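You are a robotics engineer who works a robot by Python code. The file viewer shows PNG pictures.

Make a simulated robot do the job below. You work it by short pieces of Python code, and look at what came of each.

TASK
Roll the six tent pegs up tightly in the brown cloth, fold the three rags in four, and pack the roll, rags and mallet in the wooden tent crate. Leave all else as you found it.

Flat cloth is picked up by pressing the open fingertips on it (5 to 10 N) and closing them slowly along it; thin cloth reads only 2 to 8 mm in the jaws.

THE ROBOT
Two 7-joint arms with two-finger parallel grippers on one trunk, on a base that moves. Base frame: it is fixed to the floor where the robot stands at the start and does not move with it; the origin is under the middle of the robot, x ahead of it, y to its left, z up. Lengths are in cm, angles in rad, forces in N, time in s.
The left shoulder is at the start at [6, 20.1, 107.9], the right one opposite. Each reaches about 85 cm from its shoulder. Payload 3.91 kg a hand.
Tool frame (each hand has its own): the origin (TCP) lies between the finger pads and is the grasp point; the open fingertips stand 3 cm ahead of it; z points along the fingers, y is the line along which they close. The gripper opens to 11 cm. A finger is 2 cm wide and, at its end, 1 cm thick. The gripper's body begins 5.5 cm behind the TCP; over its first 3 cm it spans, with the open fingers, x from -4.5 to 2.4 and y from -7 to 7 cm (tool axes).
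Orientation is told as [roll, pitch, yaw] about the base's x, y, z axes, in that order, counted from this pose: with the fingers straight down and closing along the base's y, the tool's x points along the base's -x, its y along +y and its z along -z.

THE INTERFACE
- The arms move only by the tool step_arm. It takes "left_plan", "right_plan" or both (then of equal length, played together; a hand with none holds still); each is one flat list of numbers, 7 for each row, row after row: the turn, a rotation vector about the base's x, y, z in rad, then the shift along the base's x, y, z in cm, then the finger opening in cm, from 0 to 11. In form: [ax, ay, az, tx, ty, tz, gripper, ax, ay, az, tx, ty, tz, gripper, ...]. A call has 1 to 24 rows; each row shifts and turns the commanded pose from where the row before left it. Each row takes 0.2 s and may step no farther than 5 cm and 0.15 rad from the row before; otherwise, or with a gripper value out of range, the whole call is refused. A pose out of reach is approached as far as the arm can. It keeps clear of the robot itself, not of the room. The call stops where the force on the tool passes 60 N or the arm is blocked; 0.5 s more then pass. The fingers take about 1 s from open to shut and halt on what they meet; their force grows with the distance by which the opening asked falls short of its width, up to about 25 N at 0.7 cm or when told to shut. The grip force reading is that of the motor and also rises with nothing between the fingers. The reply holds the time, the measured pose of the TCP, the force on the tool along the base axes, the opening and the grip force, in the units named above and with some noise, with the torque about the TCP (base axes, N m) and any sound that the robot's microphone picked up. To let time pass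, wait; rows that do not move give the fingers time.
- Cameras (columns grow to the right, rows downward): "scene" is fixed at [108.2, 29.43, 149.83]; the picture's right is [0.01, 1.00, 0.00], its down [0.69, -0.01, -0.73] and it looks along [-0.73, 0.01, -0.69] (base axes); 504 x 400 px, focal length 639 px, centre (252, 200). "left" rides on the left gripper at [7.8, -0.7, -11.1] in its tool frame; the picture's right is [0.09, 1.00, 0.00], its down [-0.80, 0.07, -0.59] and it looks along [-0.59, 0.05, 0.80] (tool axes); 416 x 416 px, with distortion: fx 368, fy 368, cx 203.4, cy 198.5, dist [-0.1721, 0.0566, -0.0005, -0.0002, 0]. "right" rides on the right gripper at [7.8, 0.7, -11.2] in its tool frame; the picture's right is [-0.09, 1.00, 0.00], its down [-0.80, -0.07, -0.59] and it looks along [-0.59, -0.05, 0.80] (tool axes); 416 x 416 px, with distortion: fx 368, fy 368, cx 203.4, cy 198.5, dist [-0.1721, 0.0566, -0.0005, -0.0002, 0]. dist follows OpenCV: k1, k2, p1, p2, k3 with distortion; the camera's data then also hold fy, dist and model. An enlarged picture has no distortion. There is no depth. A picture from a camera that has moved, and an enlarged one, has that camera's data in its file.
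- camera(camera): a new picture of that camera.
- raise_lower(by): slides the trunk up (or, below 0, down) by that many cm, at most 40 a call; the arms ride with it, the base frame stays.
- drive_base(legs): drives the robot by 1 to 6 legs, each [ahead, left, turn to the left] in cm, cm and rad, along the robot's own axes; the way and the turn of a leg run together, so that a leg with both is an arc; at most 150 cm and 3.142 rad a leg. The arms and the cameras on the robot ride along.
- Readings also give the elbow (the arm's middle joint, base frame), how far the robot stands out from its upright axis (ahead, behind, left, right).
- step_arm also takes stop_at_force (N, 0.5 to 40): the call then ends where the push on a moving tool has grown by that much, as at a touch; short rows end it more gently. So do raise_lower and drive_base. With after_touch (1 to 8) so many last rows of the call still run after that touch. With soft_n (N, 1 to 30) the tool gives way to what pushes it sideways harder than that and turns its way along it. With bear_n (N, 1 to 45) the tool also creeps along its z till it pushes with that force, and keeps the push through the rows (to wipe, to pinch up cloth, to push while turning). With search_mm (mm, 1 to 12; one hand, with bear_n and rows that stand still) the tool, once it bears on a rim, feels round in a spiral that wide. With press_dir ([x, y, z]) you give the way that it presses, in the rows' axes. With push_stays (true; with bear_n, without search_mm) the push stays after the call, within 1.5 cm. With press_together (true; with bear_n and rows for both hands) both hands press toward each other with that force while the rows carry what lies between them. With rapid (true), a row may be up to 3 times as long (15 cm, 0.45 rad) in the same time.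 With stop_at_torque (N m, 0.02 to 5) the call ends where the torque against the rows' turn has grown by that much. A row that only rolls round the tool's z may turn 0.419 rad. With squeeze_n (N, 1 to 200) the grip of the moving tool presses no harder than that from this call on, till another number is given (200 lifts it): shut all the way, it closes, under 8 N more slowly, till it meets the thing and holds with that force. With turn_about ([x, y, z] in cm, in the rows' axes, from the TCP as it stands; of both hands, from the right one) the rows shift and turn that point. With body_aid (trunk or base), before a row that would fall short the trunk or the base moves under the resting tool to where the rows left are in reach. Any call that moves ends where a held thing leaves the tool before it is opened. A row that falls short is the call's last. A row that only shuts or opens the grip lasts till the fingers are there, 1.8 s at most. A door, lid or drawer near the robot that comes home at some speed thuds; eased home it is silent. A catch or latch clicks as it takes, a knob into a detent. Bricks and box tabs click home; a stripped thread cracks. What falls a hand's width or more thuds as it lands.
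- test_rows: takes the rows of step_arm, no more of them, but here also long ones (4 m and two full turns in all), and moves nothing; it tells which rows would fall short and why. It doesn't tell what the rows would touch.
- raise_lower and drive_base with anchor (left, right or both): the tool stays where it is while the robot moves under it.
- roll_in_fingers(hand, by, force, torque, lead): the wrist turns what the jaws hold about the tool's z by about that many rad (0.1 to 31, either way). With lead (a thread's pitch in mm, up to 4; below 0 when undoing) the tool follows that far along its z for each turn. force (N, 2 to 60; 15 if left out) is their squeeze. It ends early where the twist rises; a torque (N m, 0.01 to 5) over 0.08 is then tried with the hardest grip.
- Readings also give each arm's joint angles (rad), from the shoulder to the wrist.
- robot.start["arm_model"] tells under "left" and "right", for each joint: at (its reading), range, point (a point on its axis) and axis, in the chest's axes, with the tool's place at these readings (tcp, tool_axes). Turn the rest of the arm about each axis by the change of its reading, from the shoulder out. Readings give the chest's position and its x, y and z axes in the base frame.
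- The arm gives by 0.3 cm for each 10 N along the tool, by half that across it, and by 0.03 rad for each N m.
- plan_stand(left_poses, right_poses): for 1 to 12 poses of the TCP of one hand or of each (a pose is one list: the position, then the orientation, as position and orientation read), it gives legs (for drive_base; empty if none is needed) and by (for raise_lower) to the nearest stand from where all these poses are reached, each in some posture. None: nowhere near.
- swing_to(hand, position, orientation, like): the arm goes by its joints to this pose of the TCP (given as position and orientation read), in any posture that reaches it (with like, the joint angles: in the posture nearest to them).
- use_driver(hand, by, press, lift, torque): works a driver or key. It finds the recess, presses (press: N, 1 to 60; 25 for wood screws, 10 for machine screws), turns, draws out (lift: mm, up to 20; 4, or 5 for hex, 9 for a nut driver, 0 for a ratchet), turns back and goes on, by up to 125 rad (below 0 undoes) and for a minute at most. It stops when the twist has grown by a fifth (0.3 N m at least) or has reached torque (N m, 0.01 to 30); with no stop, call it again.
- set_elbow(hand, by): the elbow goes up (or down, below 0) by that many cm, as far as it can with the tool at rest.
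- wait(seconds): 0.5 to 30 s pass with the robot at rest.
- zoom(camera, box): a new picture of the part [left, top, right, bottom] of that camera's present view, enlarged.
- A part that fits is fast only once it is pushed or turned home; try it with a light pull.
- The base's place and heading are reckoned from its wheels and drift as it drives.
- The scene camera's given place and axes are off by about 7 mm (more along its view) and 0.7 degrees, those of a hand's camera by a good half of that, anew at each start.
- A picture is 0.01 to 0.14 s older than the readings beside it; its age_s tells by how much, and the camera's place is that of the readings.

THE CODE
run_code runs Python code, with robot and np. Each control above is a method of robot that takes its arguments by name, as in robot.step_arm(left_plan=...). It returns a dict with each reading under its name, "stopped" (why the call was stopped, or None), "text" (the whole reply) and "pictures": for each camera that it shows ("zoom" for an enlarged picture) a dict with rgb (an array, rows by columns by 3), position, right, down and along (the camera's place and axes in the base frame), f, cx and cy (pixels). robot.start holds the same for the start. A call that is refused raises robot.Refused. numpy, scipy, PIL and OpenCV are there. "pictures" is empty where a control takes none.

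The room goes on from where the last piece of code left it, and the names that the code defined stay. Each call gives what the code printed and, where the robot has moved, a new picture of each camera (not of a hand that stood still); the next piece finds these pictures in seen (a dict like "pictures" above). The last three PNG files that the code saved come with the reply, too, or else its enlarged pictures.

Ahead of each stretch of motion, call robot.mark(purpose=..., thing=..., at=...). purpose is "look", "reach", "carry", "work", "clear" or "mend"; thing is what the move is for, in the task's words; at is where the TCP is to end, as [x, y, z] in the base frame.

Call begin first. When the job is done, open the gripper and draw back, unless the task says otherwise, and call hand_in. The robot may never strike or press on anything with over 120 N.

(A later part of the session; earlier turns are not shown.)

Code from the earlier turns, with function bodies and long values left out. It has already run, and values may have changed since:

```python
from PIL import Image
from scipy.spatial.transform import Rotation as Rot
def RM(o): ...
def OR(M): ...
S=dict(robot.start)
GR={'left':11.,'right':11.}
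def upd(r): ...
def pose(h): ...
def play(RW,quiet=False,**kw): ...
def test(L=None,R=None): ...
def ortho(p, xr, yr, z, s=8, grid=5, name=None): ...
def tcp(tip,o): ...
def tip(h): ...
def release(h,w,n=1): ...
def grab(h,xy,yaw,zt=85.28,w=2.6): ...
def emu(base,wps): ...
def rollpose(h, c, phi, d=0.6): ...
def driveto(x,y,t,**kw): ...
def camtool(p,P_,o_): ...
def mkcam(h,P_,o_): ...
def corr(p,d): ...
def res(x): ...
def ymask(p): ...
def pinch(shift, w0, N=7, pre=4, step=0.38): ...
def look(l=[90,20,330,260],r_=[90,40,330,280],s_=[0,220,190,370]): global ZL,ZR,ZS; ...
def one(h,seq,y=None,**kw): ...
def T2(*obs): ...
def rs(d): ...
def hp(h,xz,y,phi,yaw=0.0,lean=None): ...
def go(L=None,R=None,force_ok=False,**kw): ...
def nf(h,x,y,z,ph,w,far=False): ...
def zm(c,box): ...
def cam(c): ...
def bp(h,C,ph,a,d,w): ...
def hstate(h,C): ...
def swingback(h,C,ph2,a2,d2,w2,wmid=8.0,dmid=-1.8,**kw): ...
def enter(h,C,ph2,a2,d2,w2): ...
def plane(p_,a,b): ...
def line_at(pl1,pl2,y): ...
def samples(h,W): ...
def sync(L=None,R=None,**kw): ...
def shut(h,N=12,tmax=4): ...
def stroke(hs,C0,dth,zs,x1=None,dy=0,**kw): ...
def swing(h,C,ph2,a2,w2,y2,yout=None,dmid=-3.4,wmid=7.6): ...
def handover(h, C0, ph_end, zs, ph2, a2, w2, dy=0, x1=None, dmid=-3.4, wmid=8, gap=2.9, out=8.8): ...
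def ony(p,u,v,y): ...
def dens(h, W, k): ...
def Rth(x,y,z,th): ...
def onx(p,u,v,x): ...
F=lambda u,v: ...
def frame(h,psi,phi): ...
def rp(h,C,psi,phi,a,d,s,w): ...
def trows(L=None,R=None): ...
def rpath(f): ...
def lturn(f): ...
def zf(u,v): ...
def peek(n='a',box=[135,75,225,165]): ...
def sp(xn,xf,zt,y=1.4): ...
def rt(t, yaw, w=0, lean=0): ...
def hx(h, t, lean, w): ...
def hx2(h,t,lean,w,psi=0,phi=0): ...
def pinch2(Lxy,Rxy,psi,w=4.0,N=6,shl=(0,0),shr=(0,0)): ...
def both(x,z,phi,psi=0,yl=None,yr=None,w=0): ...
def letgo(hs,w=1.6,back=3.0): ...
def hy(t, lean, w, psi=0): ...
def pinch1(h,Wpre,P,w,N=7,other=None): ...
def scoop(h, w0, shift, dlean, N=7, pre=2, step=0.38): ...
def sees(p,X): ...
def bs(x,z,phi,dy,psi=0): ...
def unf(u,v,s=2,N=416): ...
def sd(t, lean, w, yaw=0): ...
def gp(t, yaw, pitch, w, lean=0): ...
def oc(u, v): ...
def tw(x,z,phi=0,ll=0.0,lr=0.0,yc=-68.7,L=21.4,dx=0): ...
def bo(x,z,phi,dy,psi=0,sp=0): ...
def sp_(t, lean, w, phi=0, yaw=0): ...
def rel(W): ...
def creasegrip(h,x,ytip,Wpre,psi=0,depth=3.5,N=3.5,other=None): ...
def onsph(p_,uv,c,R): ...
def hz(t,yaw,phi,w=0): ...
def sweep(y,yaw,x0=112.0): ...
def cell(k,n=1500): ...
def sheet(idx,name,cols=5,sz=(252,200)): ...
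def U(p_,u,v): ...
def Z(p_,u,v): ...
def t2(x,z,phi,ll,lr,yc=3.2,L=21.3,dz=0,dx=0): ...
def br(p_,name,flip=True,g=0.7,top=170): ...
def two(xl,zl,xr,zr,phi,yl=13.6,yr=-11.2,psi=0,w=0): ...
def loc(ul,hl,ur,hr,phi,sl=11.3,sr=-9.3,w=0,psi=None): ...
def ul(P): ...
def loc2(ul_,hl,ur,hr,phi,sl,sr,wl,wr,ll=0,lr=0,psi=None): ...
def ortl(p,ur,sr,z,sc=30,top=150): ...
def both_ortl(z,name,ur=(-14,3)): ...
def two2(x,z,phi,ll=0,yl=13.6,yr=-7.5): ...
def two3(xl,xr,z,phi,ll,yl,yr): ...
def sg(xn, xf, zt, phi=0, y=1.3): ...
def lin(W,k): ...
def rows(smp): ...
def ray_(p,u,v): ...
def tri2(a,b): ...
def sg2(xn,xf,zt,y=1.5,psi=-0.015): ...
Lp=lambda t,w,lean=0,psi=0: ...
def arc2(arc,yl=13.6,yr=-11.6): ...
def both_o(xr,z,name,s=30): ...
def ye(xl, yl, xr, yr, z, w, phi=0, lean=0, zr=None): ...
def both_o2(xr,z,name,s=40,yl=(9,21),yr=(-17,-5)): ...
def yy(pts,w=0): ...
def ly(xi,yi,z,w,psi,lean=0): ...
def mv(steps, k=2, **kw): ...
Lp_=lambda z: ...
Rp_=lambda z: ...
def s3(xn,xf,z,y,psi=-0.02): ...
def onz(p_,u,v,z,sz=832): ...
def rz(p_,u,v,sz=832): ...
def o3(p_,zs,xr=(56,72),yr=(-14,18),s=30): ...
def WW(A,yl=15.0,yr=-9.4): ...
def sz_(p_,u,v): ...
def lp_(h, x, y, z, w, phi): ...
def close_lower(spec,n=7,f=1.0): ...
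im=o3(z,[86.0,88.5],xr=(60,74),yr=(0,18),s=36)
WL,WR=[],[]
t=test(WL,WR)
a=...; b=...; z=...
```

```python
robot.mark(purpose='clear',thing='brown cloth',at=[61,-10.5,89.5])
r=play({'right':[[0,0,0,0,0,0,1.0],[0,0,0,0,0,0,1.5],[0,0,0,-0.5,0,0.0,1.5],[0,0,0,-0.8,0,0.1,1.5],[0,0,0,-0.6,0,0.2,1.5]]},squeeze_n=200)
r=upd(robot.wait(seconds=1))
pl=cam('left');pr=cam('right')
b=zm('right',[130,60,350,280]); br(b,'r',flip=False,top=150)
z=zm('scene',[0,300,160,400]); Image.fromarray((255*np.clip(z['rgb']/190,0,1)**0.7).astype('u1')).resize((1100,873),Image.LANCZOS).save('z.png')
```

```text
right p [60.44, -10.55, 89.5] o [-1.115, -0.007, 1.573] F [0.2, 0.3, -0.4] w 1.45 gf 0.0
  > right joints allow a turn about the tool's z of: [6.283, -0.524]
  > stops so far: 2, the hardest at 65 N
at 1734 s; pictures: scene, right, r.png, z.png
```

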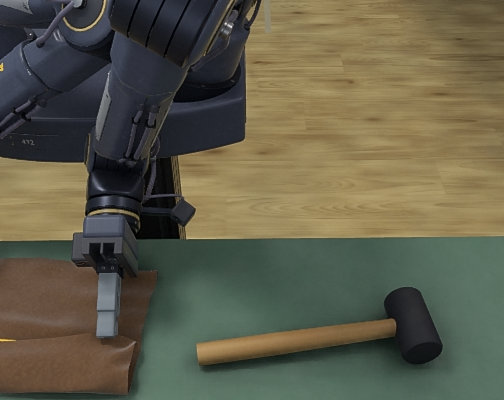

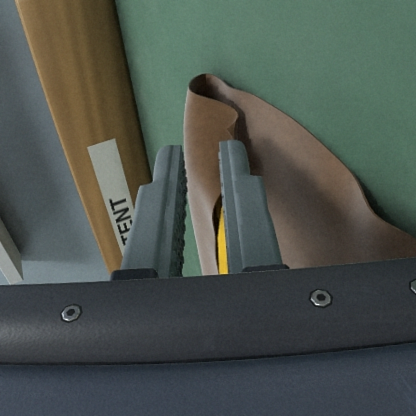

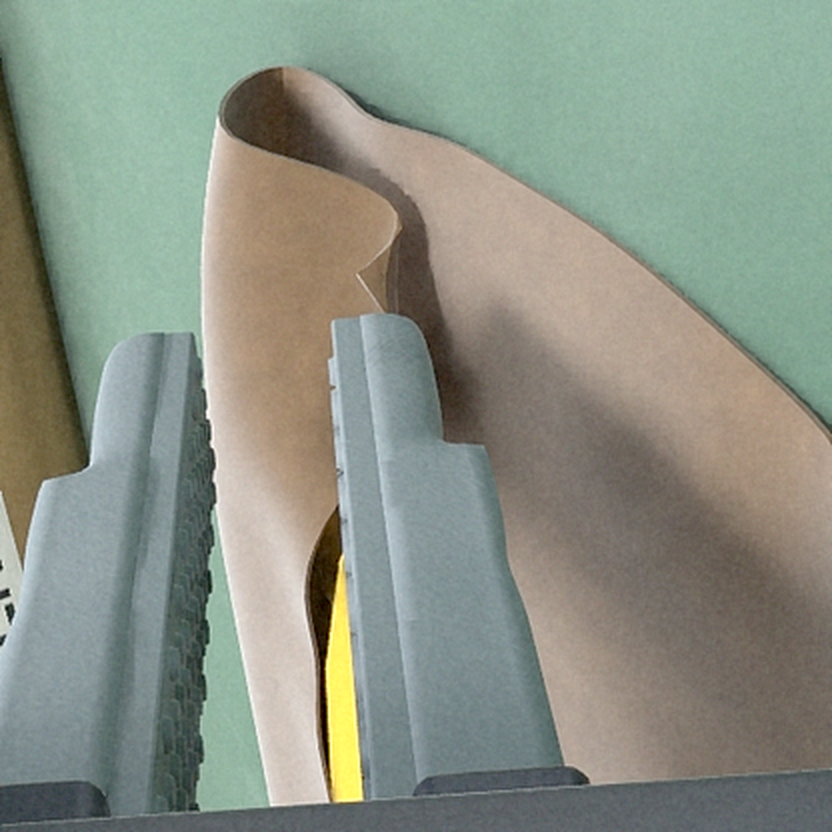

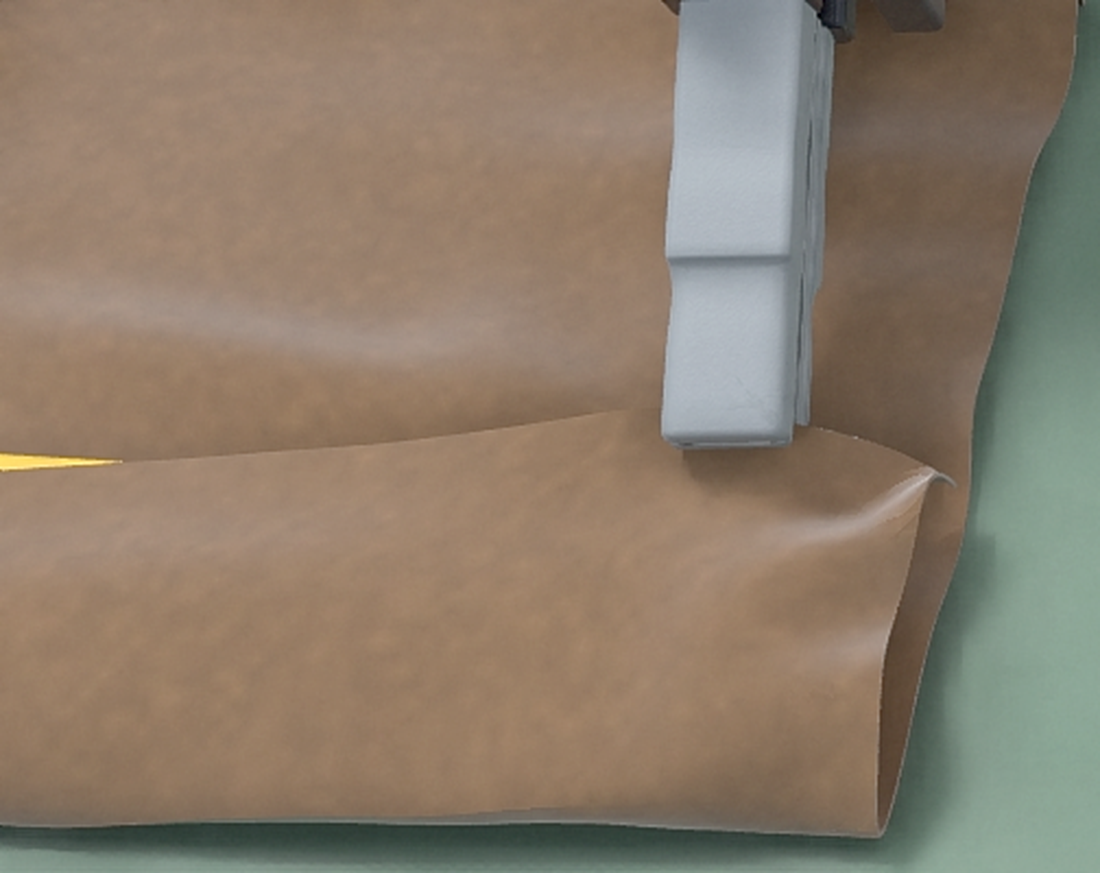

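```python
r=play({'left':[[0,0,0,0,0,0,1.0],[0,0,0,0,0,0,1.5],[0,0,0,-0.5,0,0.05,1.5],[0,0,0,-0.7,0,0.2,1.5]]},squeeze_n=200,quiet=True);print(r['stopped'])
a_,b_=two(61.5,90.2,61.5,90.2,-0.85,13.4,-10.5,w=2.5)
c_,d_=two(57.5,92.5,57.5,92.5,-0.4,14.2,-10,w=4)
t=test([a_,c_],[b_,d_])
if 'every row is in reach' in t['text']:
    robot.mark(purpose='reach',thing='brown cloth',at=[56.3,14.2,95.3])
    go([a_,c_],[b_,d_],v=2)
    pl=cam('left');pr=cam('right')
    br(pl,'l',flip=False,top=190);br(pr,'r',flip=False,top=200)
    z=zm('scene',[0,240,160,400]); Image.fromarray((255*np.clip(z['rgb']/190,0,1)**0.7).astype('u1')).resize((900,900),Image.LANCZOS).save('z.png')
```

```text
None
every row is in reach
left p [56.35, 14.12, 95.27] o [0.4, 0.003, -1.574] F [1.5, 0.8, -0.2] w 4.03 gf 0.1
right p [56.39, -10.05, 95.3] o [-0.401, 0.007, 1.571] F [0.3, 0.2, -0.7] w 4.03 gf 0.0
  > left joints allow a turn about the tool's z of: [0.175, -5.934]
  > right joints allow a turn about the tool's z of: [5.76, -3.316]
  > stops so far: 2, the hardest at 65 N
at 1738 s; pictures: scene, right, left, l.png, r.png, z.png
```

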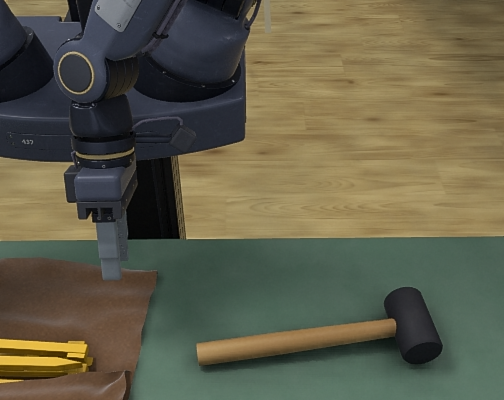

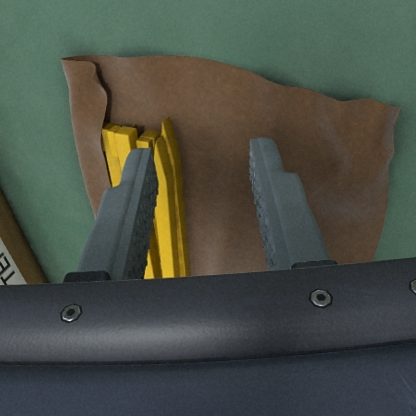

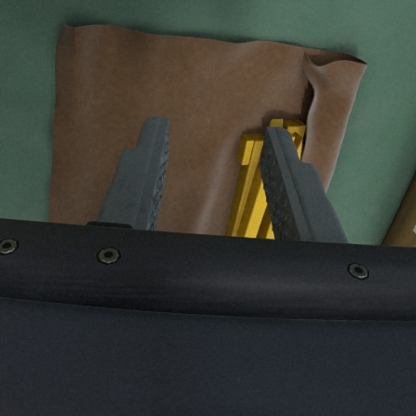

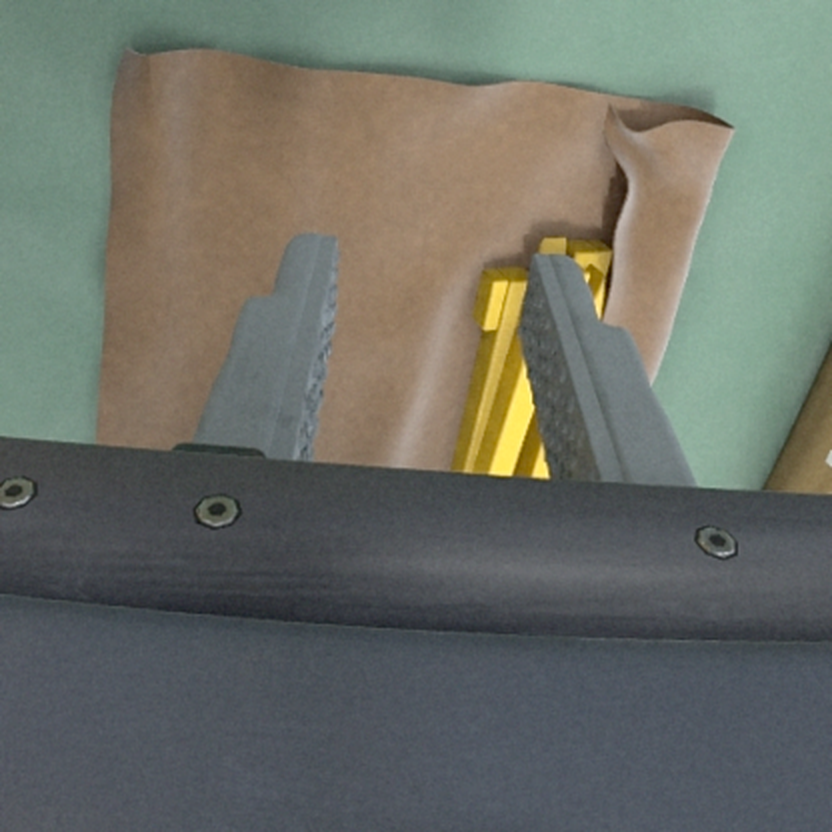

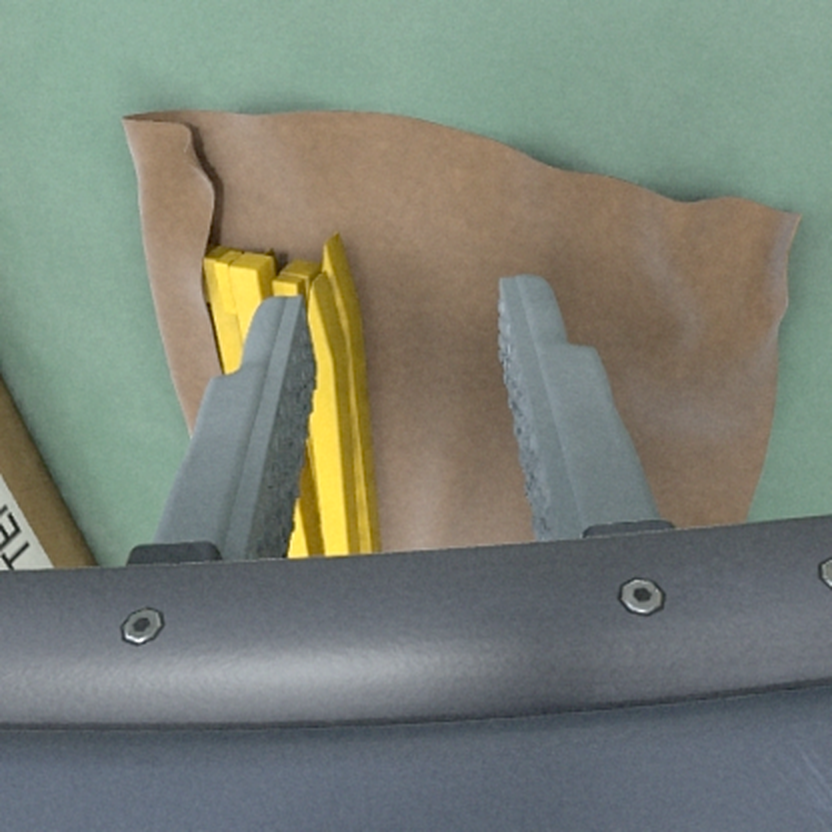

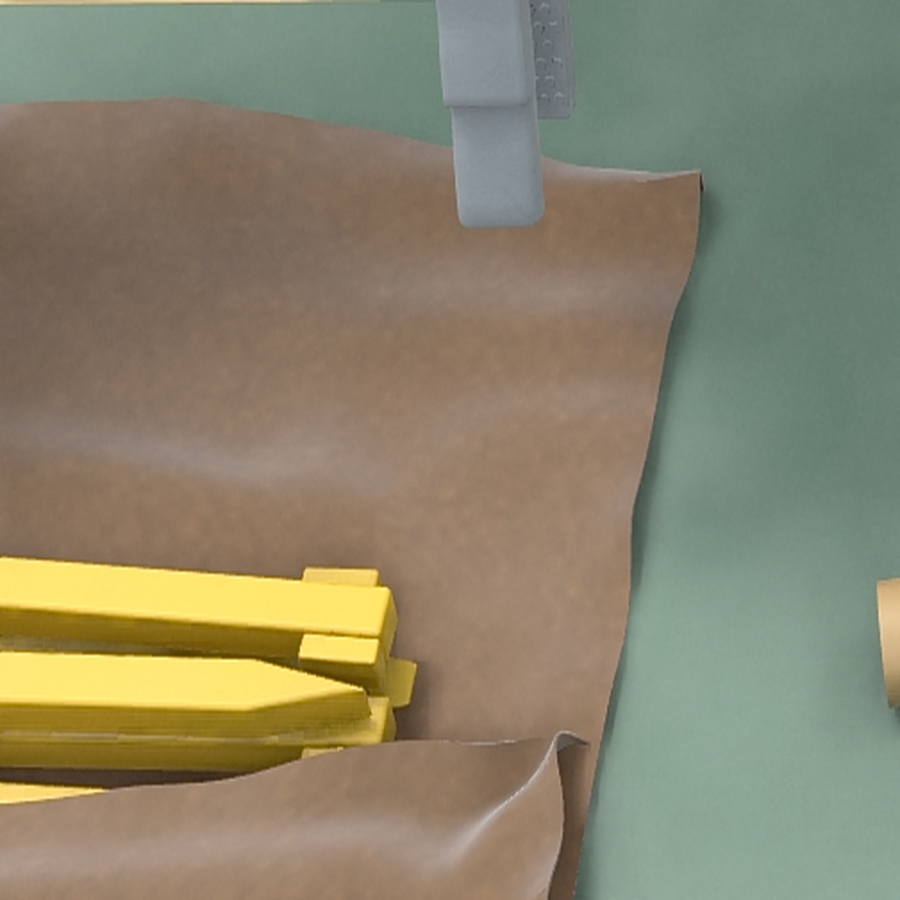

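```python
robot.mark(purpose='mend',thing='tent pegs',at=[65.2,1.5,92.3])
WL=[hx2('left',(61.5,16,93),0.2,3,0,-0.25),hx2('left',(65,17,92.5),0.4,3,0,0)]
WR=[hx2('right',(61.5,-4.5,92.5),0,4.5,-0.02,-0.2),hx2('right',(65.0,1.5,89.5),0,4.9,-0.06,0)]
t=test(WL,WR)
if 'every row is in reach' in t['text']:
    go(WL,WR,v=2.5)
    pl=cam('left');pr=cam('right')
    br(pl,'l',flip=False,top=190);br(pr,'r',flip=False,top=200)
    ims=[np.array(ortho(pr,(60,73),(-8,8),z_,s=50,grid=1)) for z_ in (86.37,87.55)]
    Image.fromarray((255*np.clip(np.vstack(ims)/200,0,1)**0.8).astype('u1')).save('o.png')
```

```text
every row is in reach
left p [58.2, 15.2, 95.45] o [0.34, -0.077, -1.597] F [1.3, 0.7, -0.5] w 3.22 gf 0.1
right p [59.5, -6.11, 95.36] o [-0.265, 0.0, 1.56] F [0.1, -0.2, -0.6] w 4.32 gf 0.0
  > left hand out of reach, approached as far as the arm can: row 2 (row 2: joint 7 at its end (1 is at the shoulder); short by 1.8 cm and 0.087 rad)
  > left joints allow a turn about the tool's z of: [0.0, -5.934]
  > right joints allow a turn about the tool's z of: [2.269, -4.538]
  > stops so far: 2, the hardest at 65 N
at 1739 s; pictures: scene, right, left, l.png, r.png, o.png
```

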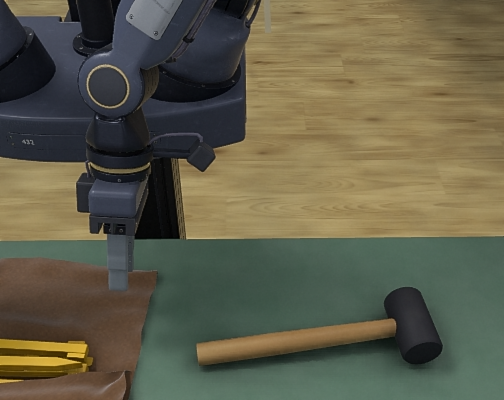

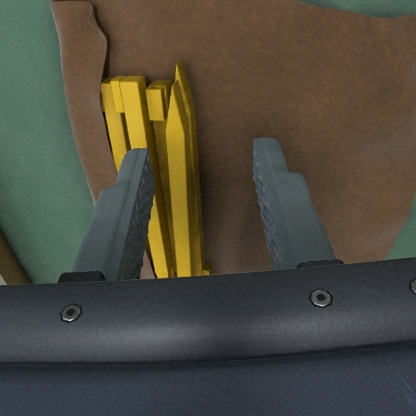

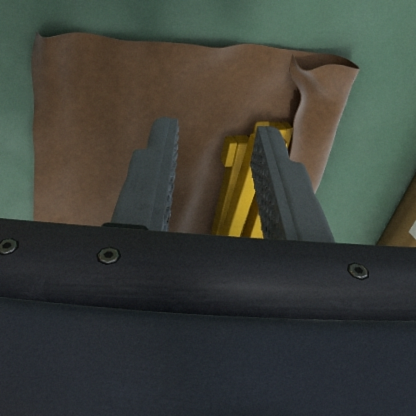

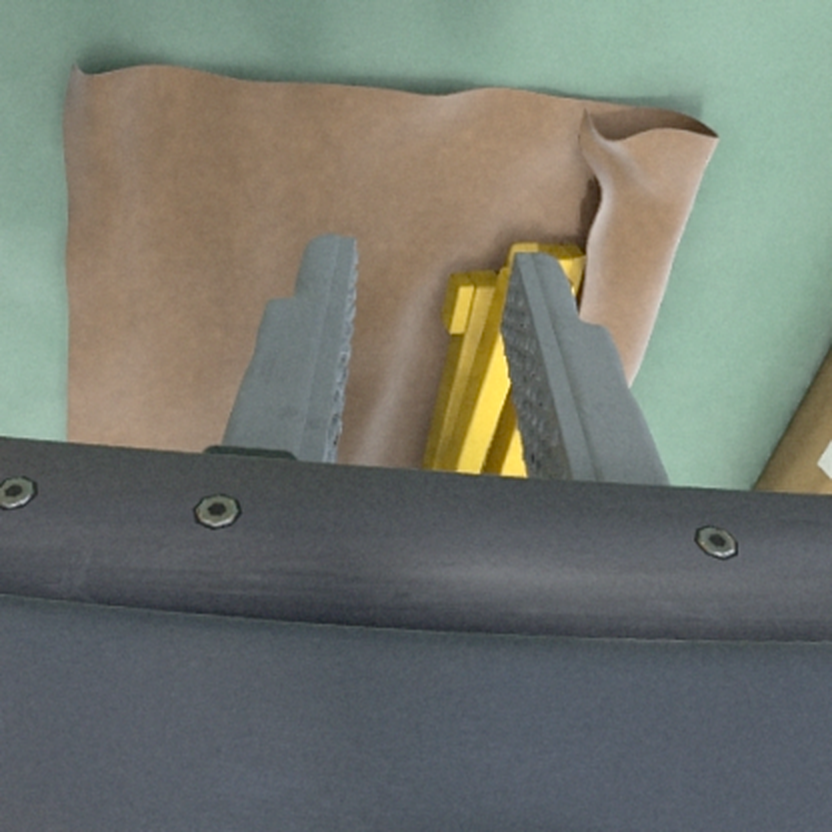

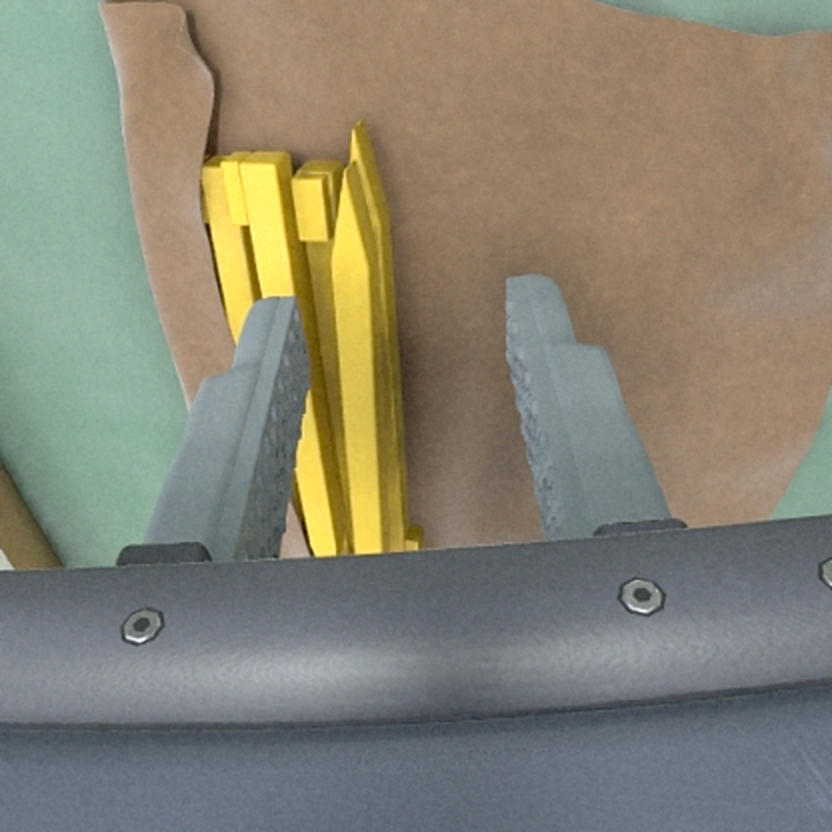

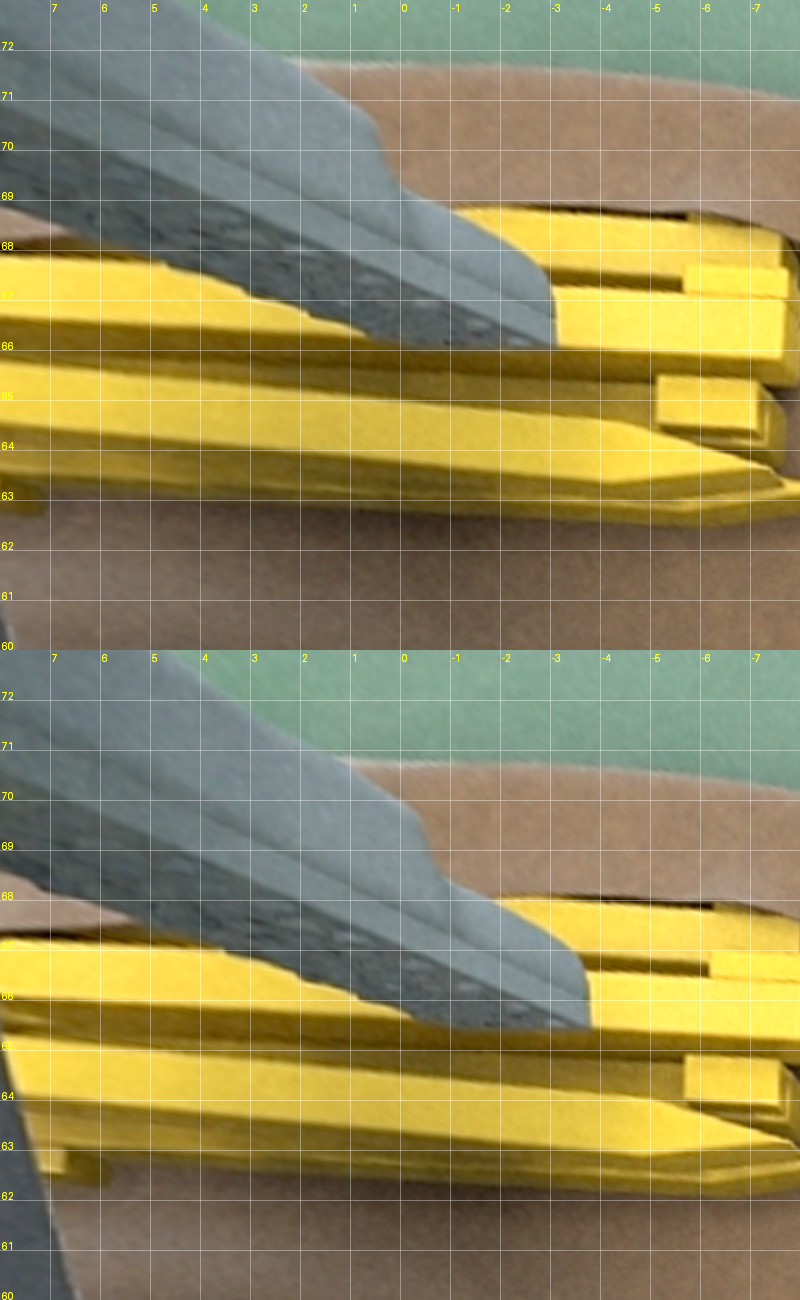

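```python
for h in ('left','right'):
    print(h,S[h+'_joint angles'],S[h+'_elbow'])
    am=robot.start['arm_model'][h]
    try: print([j['range'] for j in am['joints']])
    except Exception as e: print(type(am), am.keys() if hasattr(am,'keys') else am)
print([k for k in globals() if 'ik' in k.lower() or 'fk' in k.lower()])
```

```text
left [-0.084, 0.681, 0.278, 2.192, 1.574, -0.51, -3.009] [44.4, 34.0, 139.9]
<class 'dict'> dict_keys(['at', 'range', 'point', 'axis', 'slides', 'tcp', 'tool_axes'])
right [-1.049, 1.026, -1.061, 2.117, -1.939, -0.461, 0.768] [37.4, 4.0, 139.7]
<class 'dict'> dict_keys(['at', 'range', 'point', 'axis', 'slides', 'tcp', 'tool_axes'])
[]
at 1739 s; pictures: none, as the robot has not moved
```

```python
r=upd(robot.set_elbow(hand='left',by=-6));print(S['left_joint angles'],S['left_elbow'],r['stopped'])
print([l for l in r['text'].split('\n') if 'allow' in l])
WL=[hx2('left',(63,16,92.5),0.25,3,0,-0.2)]
WR=[hx2('right',(65.0,1.5,89.5),0,4.9,-0.06,0)]
t=test(WL,WR)
```

```text
[-0.051, 0.686, 0.316, 2.192, 1.569, -0.534, -3.012] [44.6, 34.6, 139.5] None
[]
left hand would fall short: row 1, 2, 3 (row 1: joint 7 at its end (1 is at the shoulder); short by 0.9 cm and 0.052 rad; another posture of the arm reaches the last pose; with body_aid the robot looks for a place from which the rows are in reach)
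at 1740 s; pictures: scene
```

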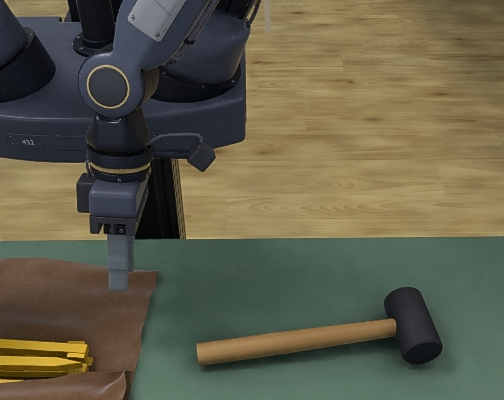

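```python
from scipy.optimize import least_squares
def fk(h,q):
    am=robot.start['arm_model'][h]
    T=np.eye(4)
    for i in range(7):
        ax=np.array(am['axis'][i],float);pt=np.array(am['point'][i],float)
        Rm=Rot.from_rotvec(ax/np.linalg.norm(ax)*(q[i]-am['at'][i])).as_matrix()
        Ti=np.eye(4);Ti[:3,:3]=Rm;Ti[:3,3]=pt-Rm@pt
        T=T@Ti
    p=T[:3,:3]@np.array(am['tcp'],float)+T[:3,3]
    A=T[:3,:3]@np.array(am['tool_axes'],float).T
    C=np.array(S['chest axes'],float).T
    return C@p+np.array(S['chest position']),C@A
print(robot.start['arm_model']['left']['range'])
q0=np.array(S['left_joint angles']);p,A=fk('left',q0);print(p,pose('left')[0]);print(np.round(A,2));print(np.round(RM(pose('left')[1]),2))
def ikn(h,P,q1):
    M=RM(P[1])
    def f(q):
        p,A=fk(h,q);return np.r_[p-P[0],10*Rot.from_matrix(A@M.T).as_rotvec(),0.05*(q-q1)]
    return least_squares(f,q1).x
P=hx2('left',(62,19,95),0.25,3,0,-0.2)
q1=ikn('left',P,np.array([-0.1,0.75,0.3,2.15,-1.6,0.6,0.1]));print(np.round(q1,2))
for s_ in np.linspace(0,1,9):
    p,A=fk('left',q0+(q1-q0)*s_);print(round(s_,2),np.round(p+3*A[:,2],1),np.round(A[:,2],2),np.round(A[:,0],2))
```

```text
[[-2.25147, 2.25147], [-1.46608, 2.05949], [-2.56563, 2.56563], [0.03491, 2.6529], [-2.86234, 2.86234], [-2.00713, 2.00713], [-3.00197, 3.00197]]
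[58.079 15.127 95.518] [58.19 15.22 95.43]
[[ 0.03  0.94  0.33]
 [ 1.    0.   -0.08]
 [-0.08  0.33 -0.94]]
[[ 0.03  0.94  0.33]
 [ 1.    0.   -0.08]
 [-0.08  0.33 -0.94]]
[ 0.49  0.69  0.72  2.03 -1.06  0.63 -0.65]
0.0 [59.1 14.9 92.7] [ 0.33 -0.08 -0.94] [ 0.03  1.   -0.08]
0.12 [62.2 11.1 94.8] [ 0.43 -0.27 -0.86] [ 0.06  0.96 -0.27]
0.25 [63.3  7.7 96.9] [ 0.44 -0.45 -0.78] [ 0.12  0.89 -0.44]
0.38 [62.8  5.5 98.6] [ 0.38 -0.58 -0.72] [ 0.17  0.81 -0.56]
0.5 [61.3  4.8 99.3] [ 0.28 -0.65 -0.7 ] [ 0.2   0.76 -0.62]
0.62 [59.8  5.9 98.8] [ 0.19 -0.65 -0.74] [ 0.2   0.76 -0.62]
0.75 [59.   8.8 97.5] [ 0.12 -0.57 -0.81] [ 0.18  0.81 -0.55]
0.88 [59.7 13.3 95.9] [ 0.12 -0.44 -0.89] [ 0.14  0.9  -0.42]
1.0 [62. 19. 95.] [ 0.19 -0.25 -0.95] [ 0.05  0.97 -0.24]
at 1740 s; pictures: none, as the robot has not moved
```

```python
r=upd(robot.swing_to(hand='left',position=[float(x) for x in P[0]],orientation=[float(x) for x in P[1]],like=[float(x) for x in q1]))
print(S['left_joint angles'],r['stopped'],tip('left'))
GR['left']=3.0;GR['right']=S['right_gripper_width']
WL=[hx2('left',(65,18,91.5),0.45,3,0,-0.1)]
WR=[hx2('right',(65.0,1.0,89.5),0,4.9,-0.06,0)]
t=test(WL,WR)
if 'every row is in reach' in t['text']:
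    go(WL,WR,v=2.5)
    pl=cam('left');pr=cam('right')
    br(pl,'l',flip=False,top=190);br(pr,'r',flip=False,top=200)
    ims=[np.array(ortho(pr,(60,73),(-8,8),z_,s=50,grid=1)) for z_ in (86.37,87.55)]
    Image.fromarray((255*np.clip(np.vstack(ims)/200,0,1)**0.8).astype('u1')).save('o.png')
```

```text
[0.496, 0.691, 0.726, 2.032, -1.061, 0.63, -0.651] None [61.977 19.015 95.032]
every row is in reach
left p [64.7, 19.25, 94.31] o [0.117, -0.443, -1.618] F [0.3, 1.1, -1.1] w 2.93 gf 0.1
right p [65.04, 0.99, 92.5] o [0.004, -0.002, 1.513] F [0.1, -0.2, -0.5] w 4.93 gf 0.1
  > left joints allow a turn about the tool's z of: [2.269, -5.411]
  > right joints allow a turn about the tool's z of: [1.92, -4.712]
  > stops so far: 2, the hardest at 65 N
at 1746 s; pictures: scene, right, left, l.png, r.png, o.png
```

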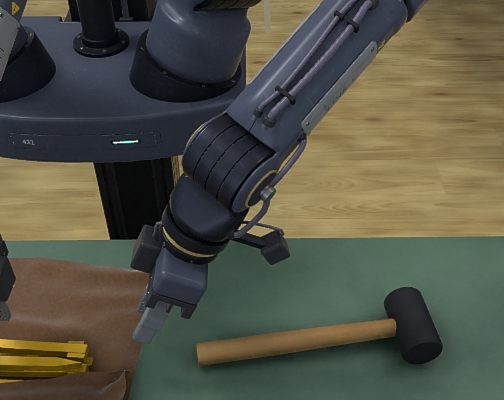

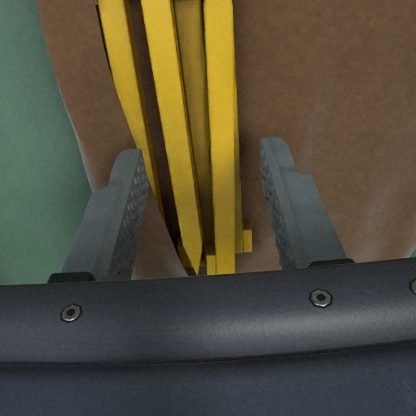

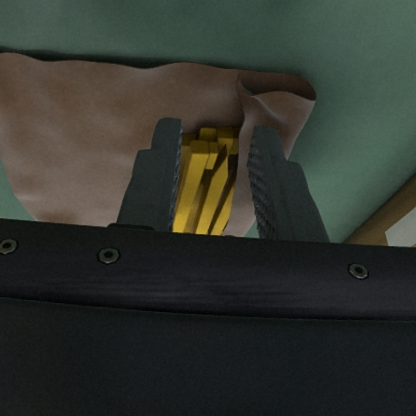

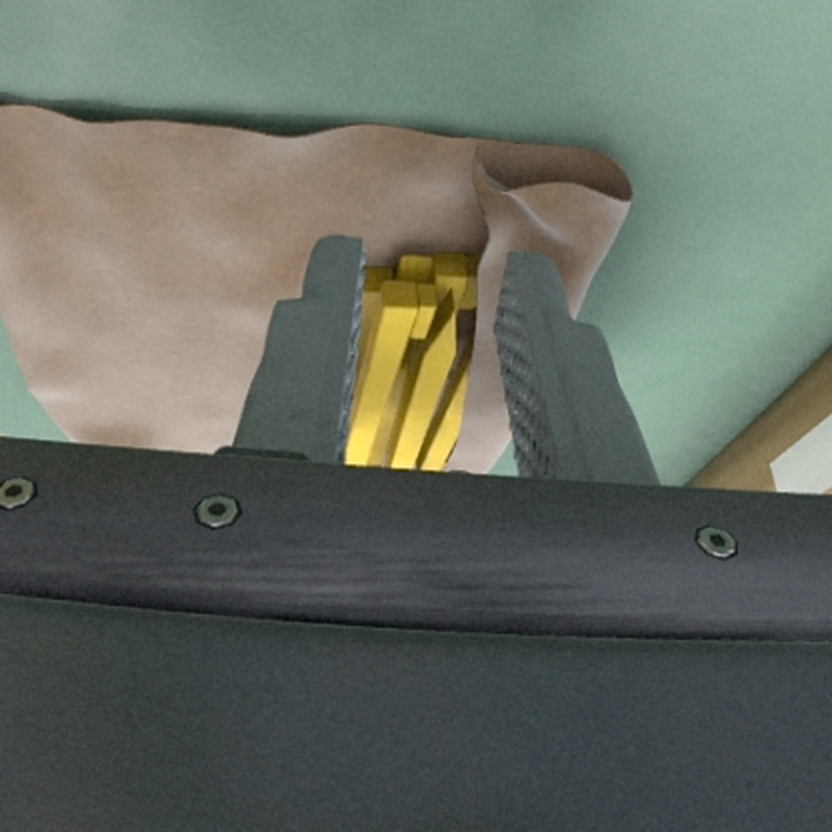

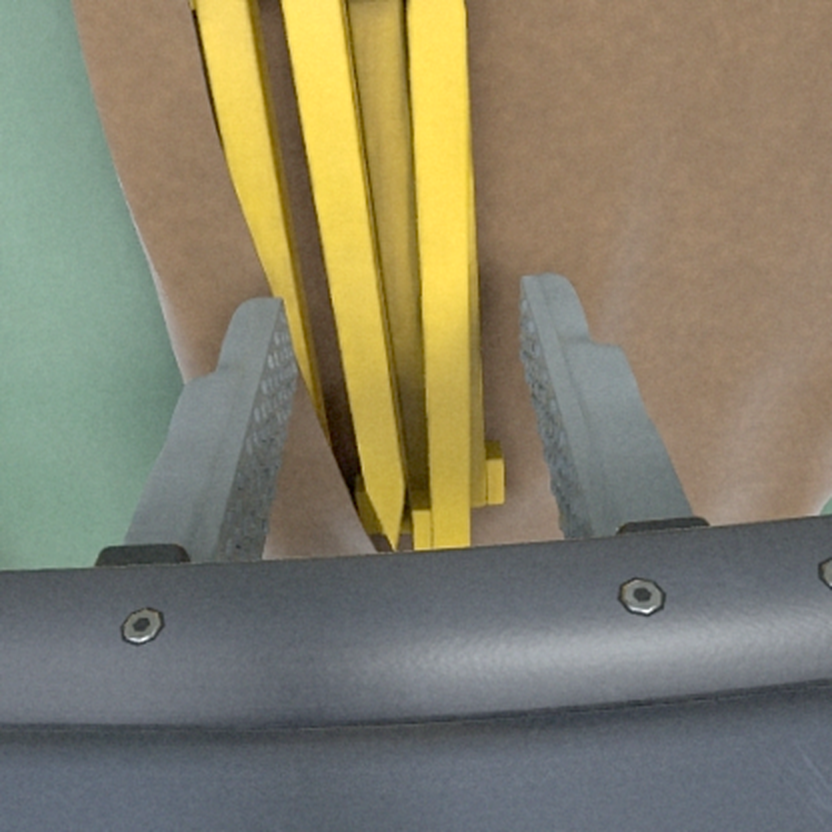

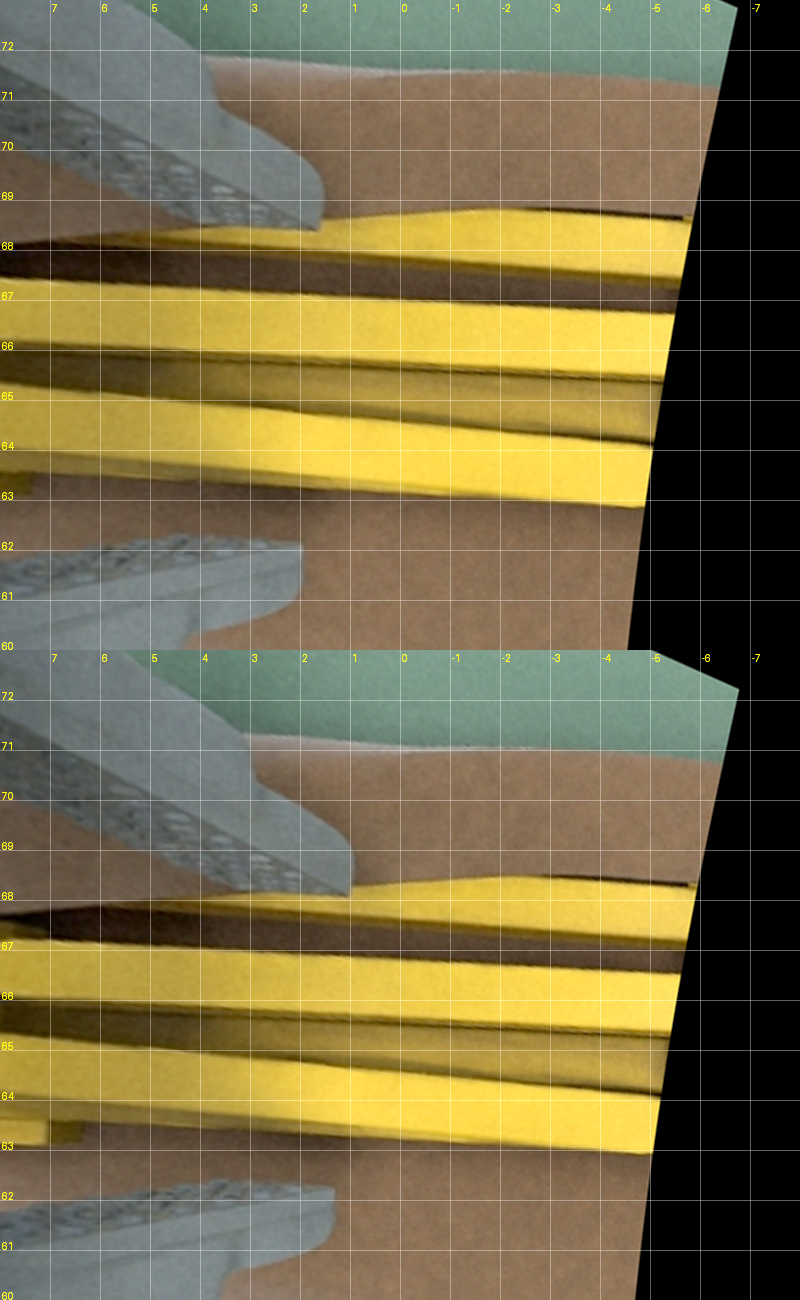

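```python
go(None,[hx2('right',(66.05,0.6,88.0),0,6.7,-0.06,0)],v=0.8,quiet=True)
r=go(None,[hx2('right',(66.05,0.6,85.8),0,6.7,-0.06,0)],v=0.4,stop_at_force=2.5)
print(tip('right'))
if tip('right')[2]<86.05:
    ws=[6.3,5.95,5.6,5.25,4.9,4.9,4.9];sh=[0,-0.05,-0.12,-0.12,-0.12,-0.06,0]
    r=play({'right':[[0,0,0,s_,0,0,w_] for s_,w_ in zip(sh,ws)]},squeeze_n=4)
pl=cam('left');pr=cam('right')
br(pl,'l',flip=False,top=190);br(pr,'r',flip=False,top=200)
z=zm('scene',[0,300,160,400]); Image.fromarray((255*np.clip(z['rgb']/190,0,1)**0.7).astype('u1')).resize((1100,873),Image.LANCZOS).save('z.png')
```

```text
right p [66.08, 0.57, 88.79] o [-0.004, 0.002, 1.504] F [0.5, -0.1, -0.6] w 6.73 gf 0.0
  > right joints allow a turn about the tool's z of: [1.745, -4.712]
  > stops so far: 2, the hardest at 65 N
[66.092  0.563 85.79 ]
right p [65.63, 0.55, 88.85] o [0.0, -0.002, 1.506] F [0.8, 0.2, 0.1] w 5.05 gf 4.7
  > right joints allow a turn about the tool's z of: [1.745, -4.712]
  > stops so far: 2, the hardest at 65 N
at 1751 s; pictures: scene, right, l.png, r.png, z.png
```

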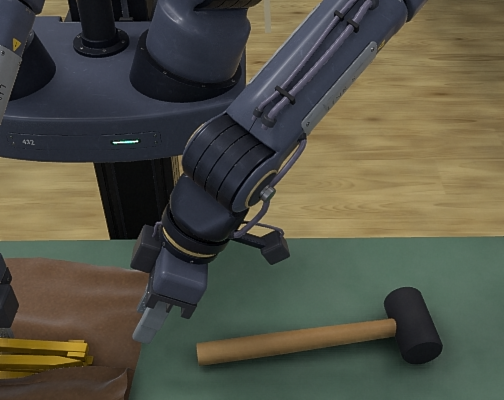

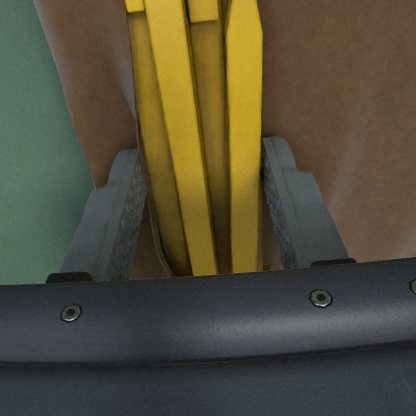

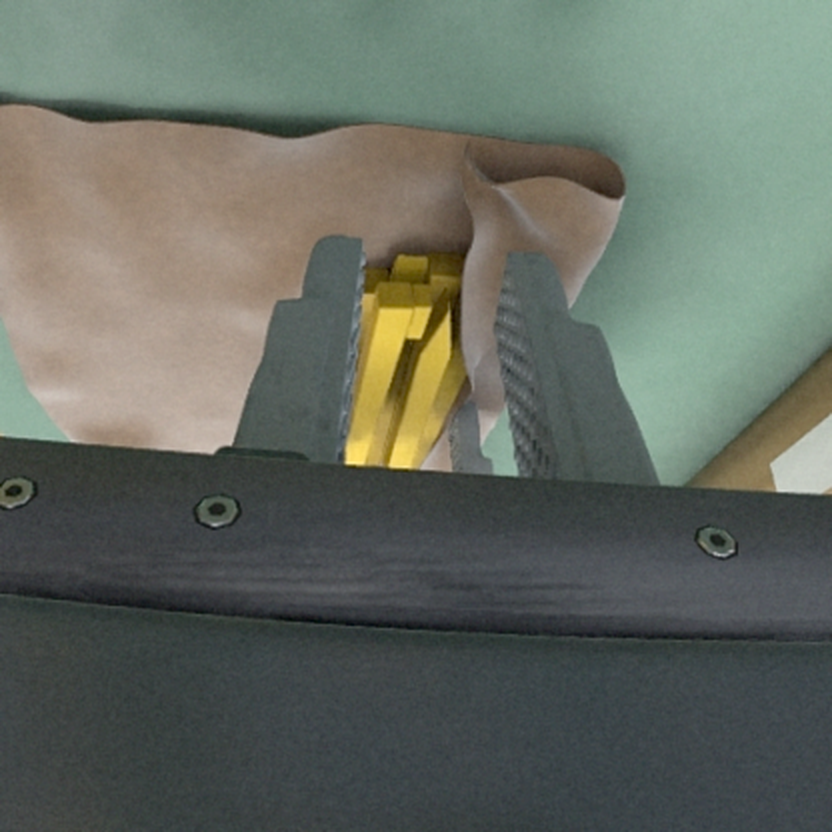

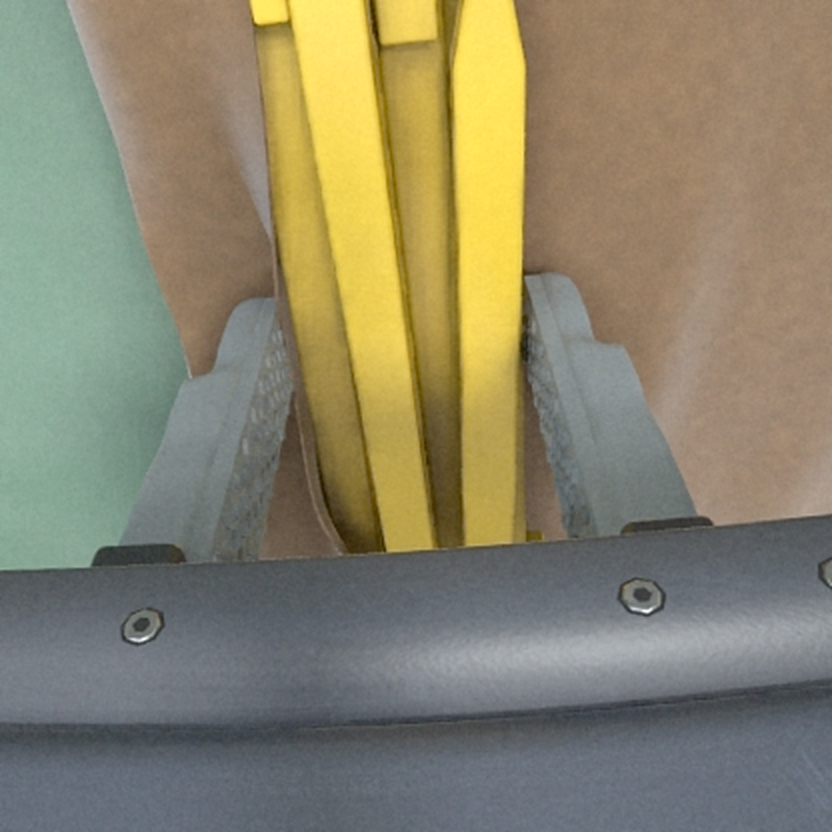

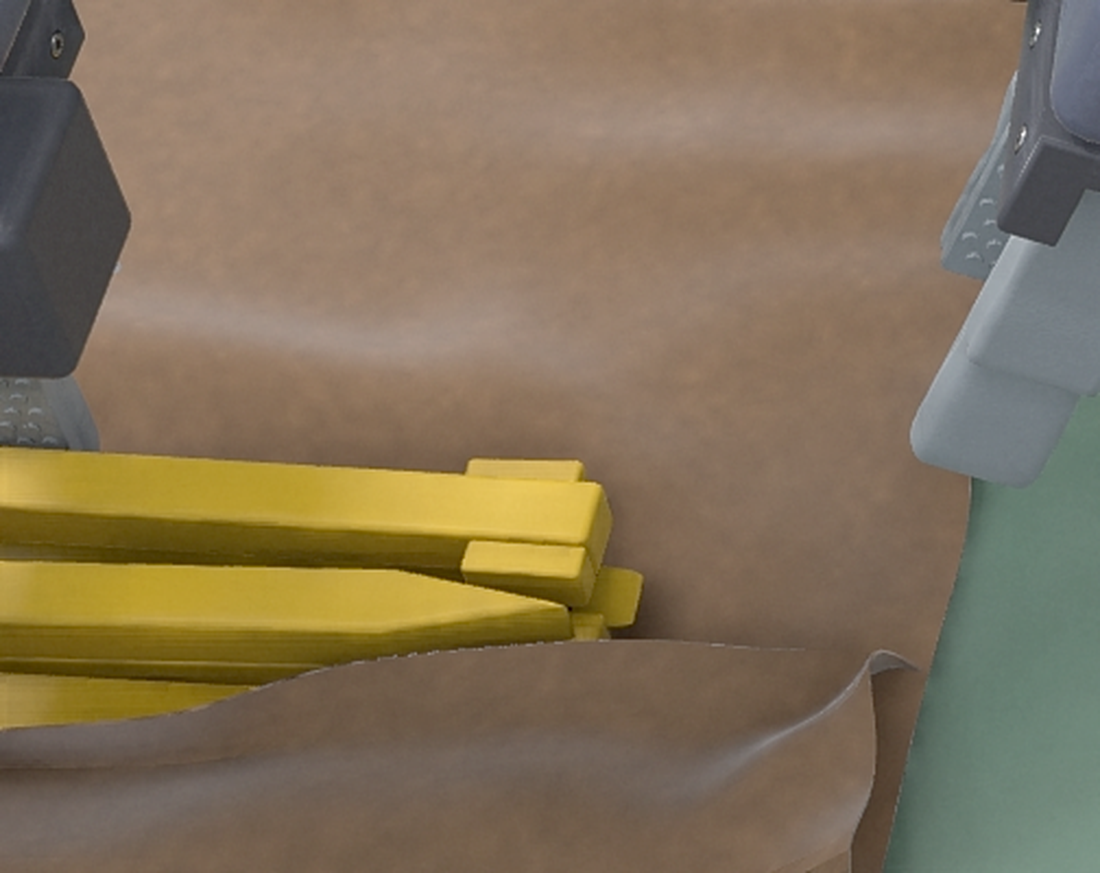

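```python
r=play({'right':[[0,0,0,0,0,0,5.5],[0,0,0,0.1,0,0.1,6.0],[0,0,0,0.2,0,0.3,6.4],[0,0,0,0.2,0,0.7,6.6],[0,0,0,0,0,1.2,6.6],[0,0,0,0,0,1.4,6.6]]},squeeze_n=200,quiet=True)
robot.mark(purpose='mend',thing='brown cloth',at=[62.5,13,90])
WL=[hx2('left',(63,15.5,90.5),0.2,2.8,0,-0.4),lp_('left',62,13.4,88.4,2.8,-0.65),lp_('left',63.8,13.1,87.0,2.8,-0.75)]
WR=[hx2('right',(64,-5,91),0,4.5,0,-0.3),lp_('right',61.5,-10.3,88.6,3.0,-0.65),lp_('right',63.5,-10.4,87.0,3.0,-0.75)]
t=test(WL,WR)
if 'every row is in reach' in t['text']:
    go(WL,WR,v=2)
    print(S['left_joint angles'],S['right_joint angles'])
    pl0,pr0=cam('left'),cam('right')
    a=zm('left',[100,20,340,260]); br(a,'l',flip=False,top=190)
    b=zm('right',[80,40,320,280]); br(b,'r',flip=False,top=190)
    z=zm('scene',[0,300,160,400]); Image.fromarray((255*np.clip(z['rgb']/190,0,1)**0.7).astype('u1')).resize((1100,873),Image.LANCZOS).save('z.png')
```

```text
every row is in reach
left p [62.81, 13.16, 90.05] o [0.744, 0.002, -1.574] F [2.7, 0.3, -0.9] w 2.93 gf 0.0
right p [62.58, -10.37, 90.27] o [-0.749, 0.0, 1.576] F [0.4, 0.2, -0.4] w 3.02 gf 0.1
  > left joints allow a turn about the tool's z of: [1.571, -3.316]
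  > right joints allow a turn about the tool's z of: [6.283, -3.142]
  > stops so far: 2, the hardest at 65 N
[-0.002, 1.079, 0.375, 2.166, -2.419, 1.066, 0.799] [-0.958, 1.487, -1.091, 2.274, -0.403, -0.887, -0.436]
at 1755 s; pictures: scene, right, left, l.png, r.png, z.png
```

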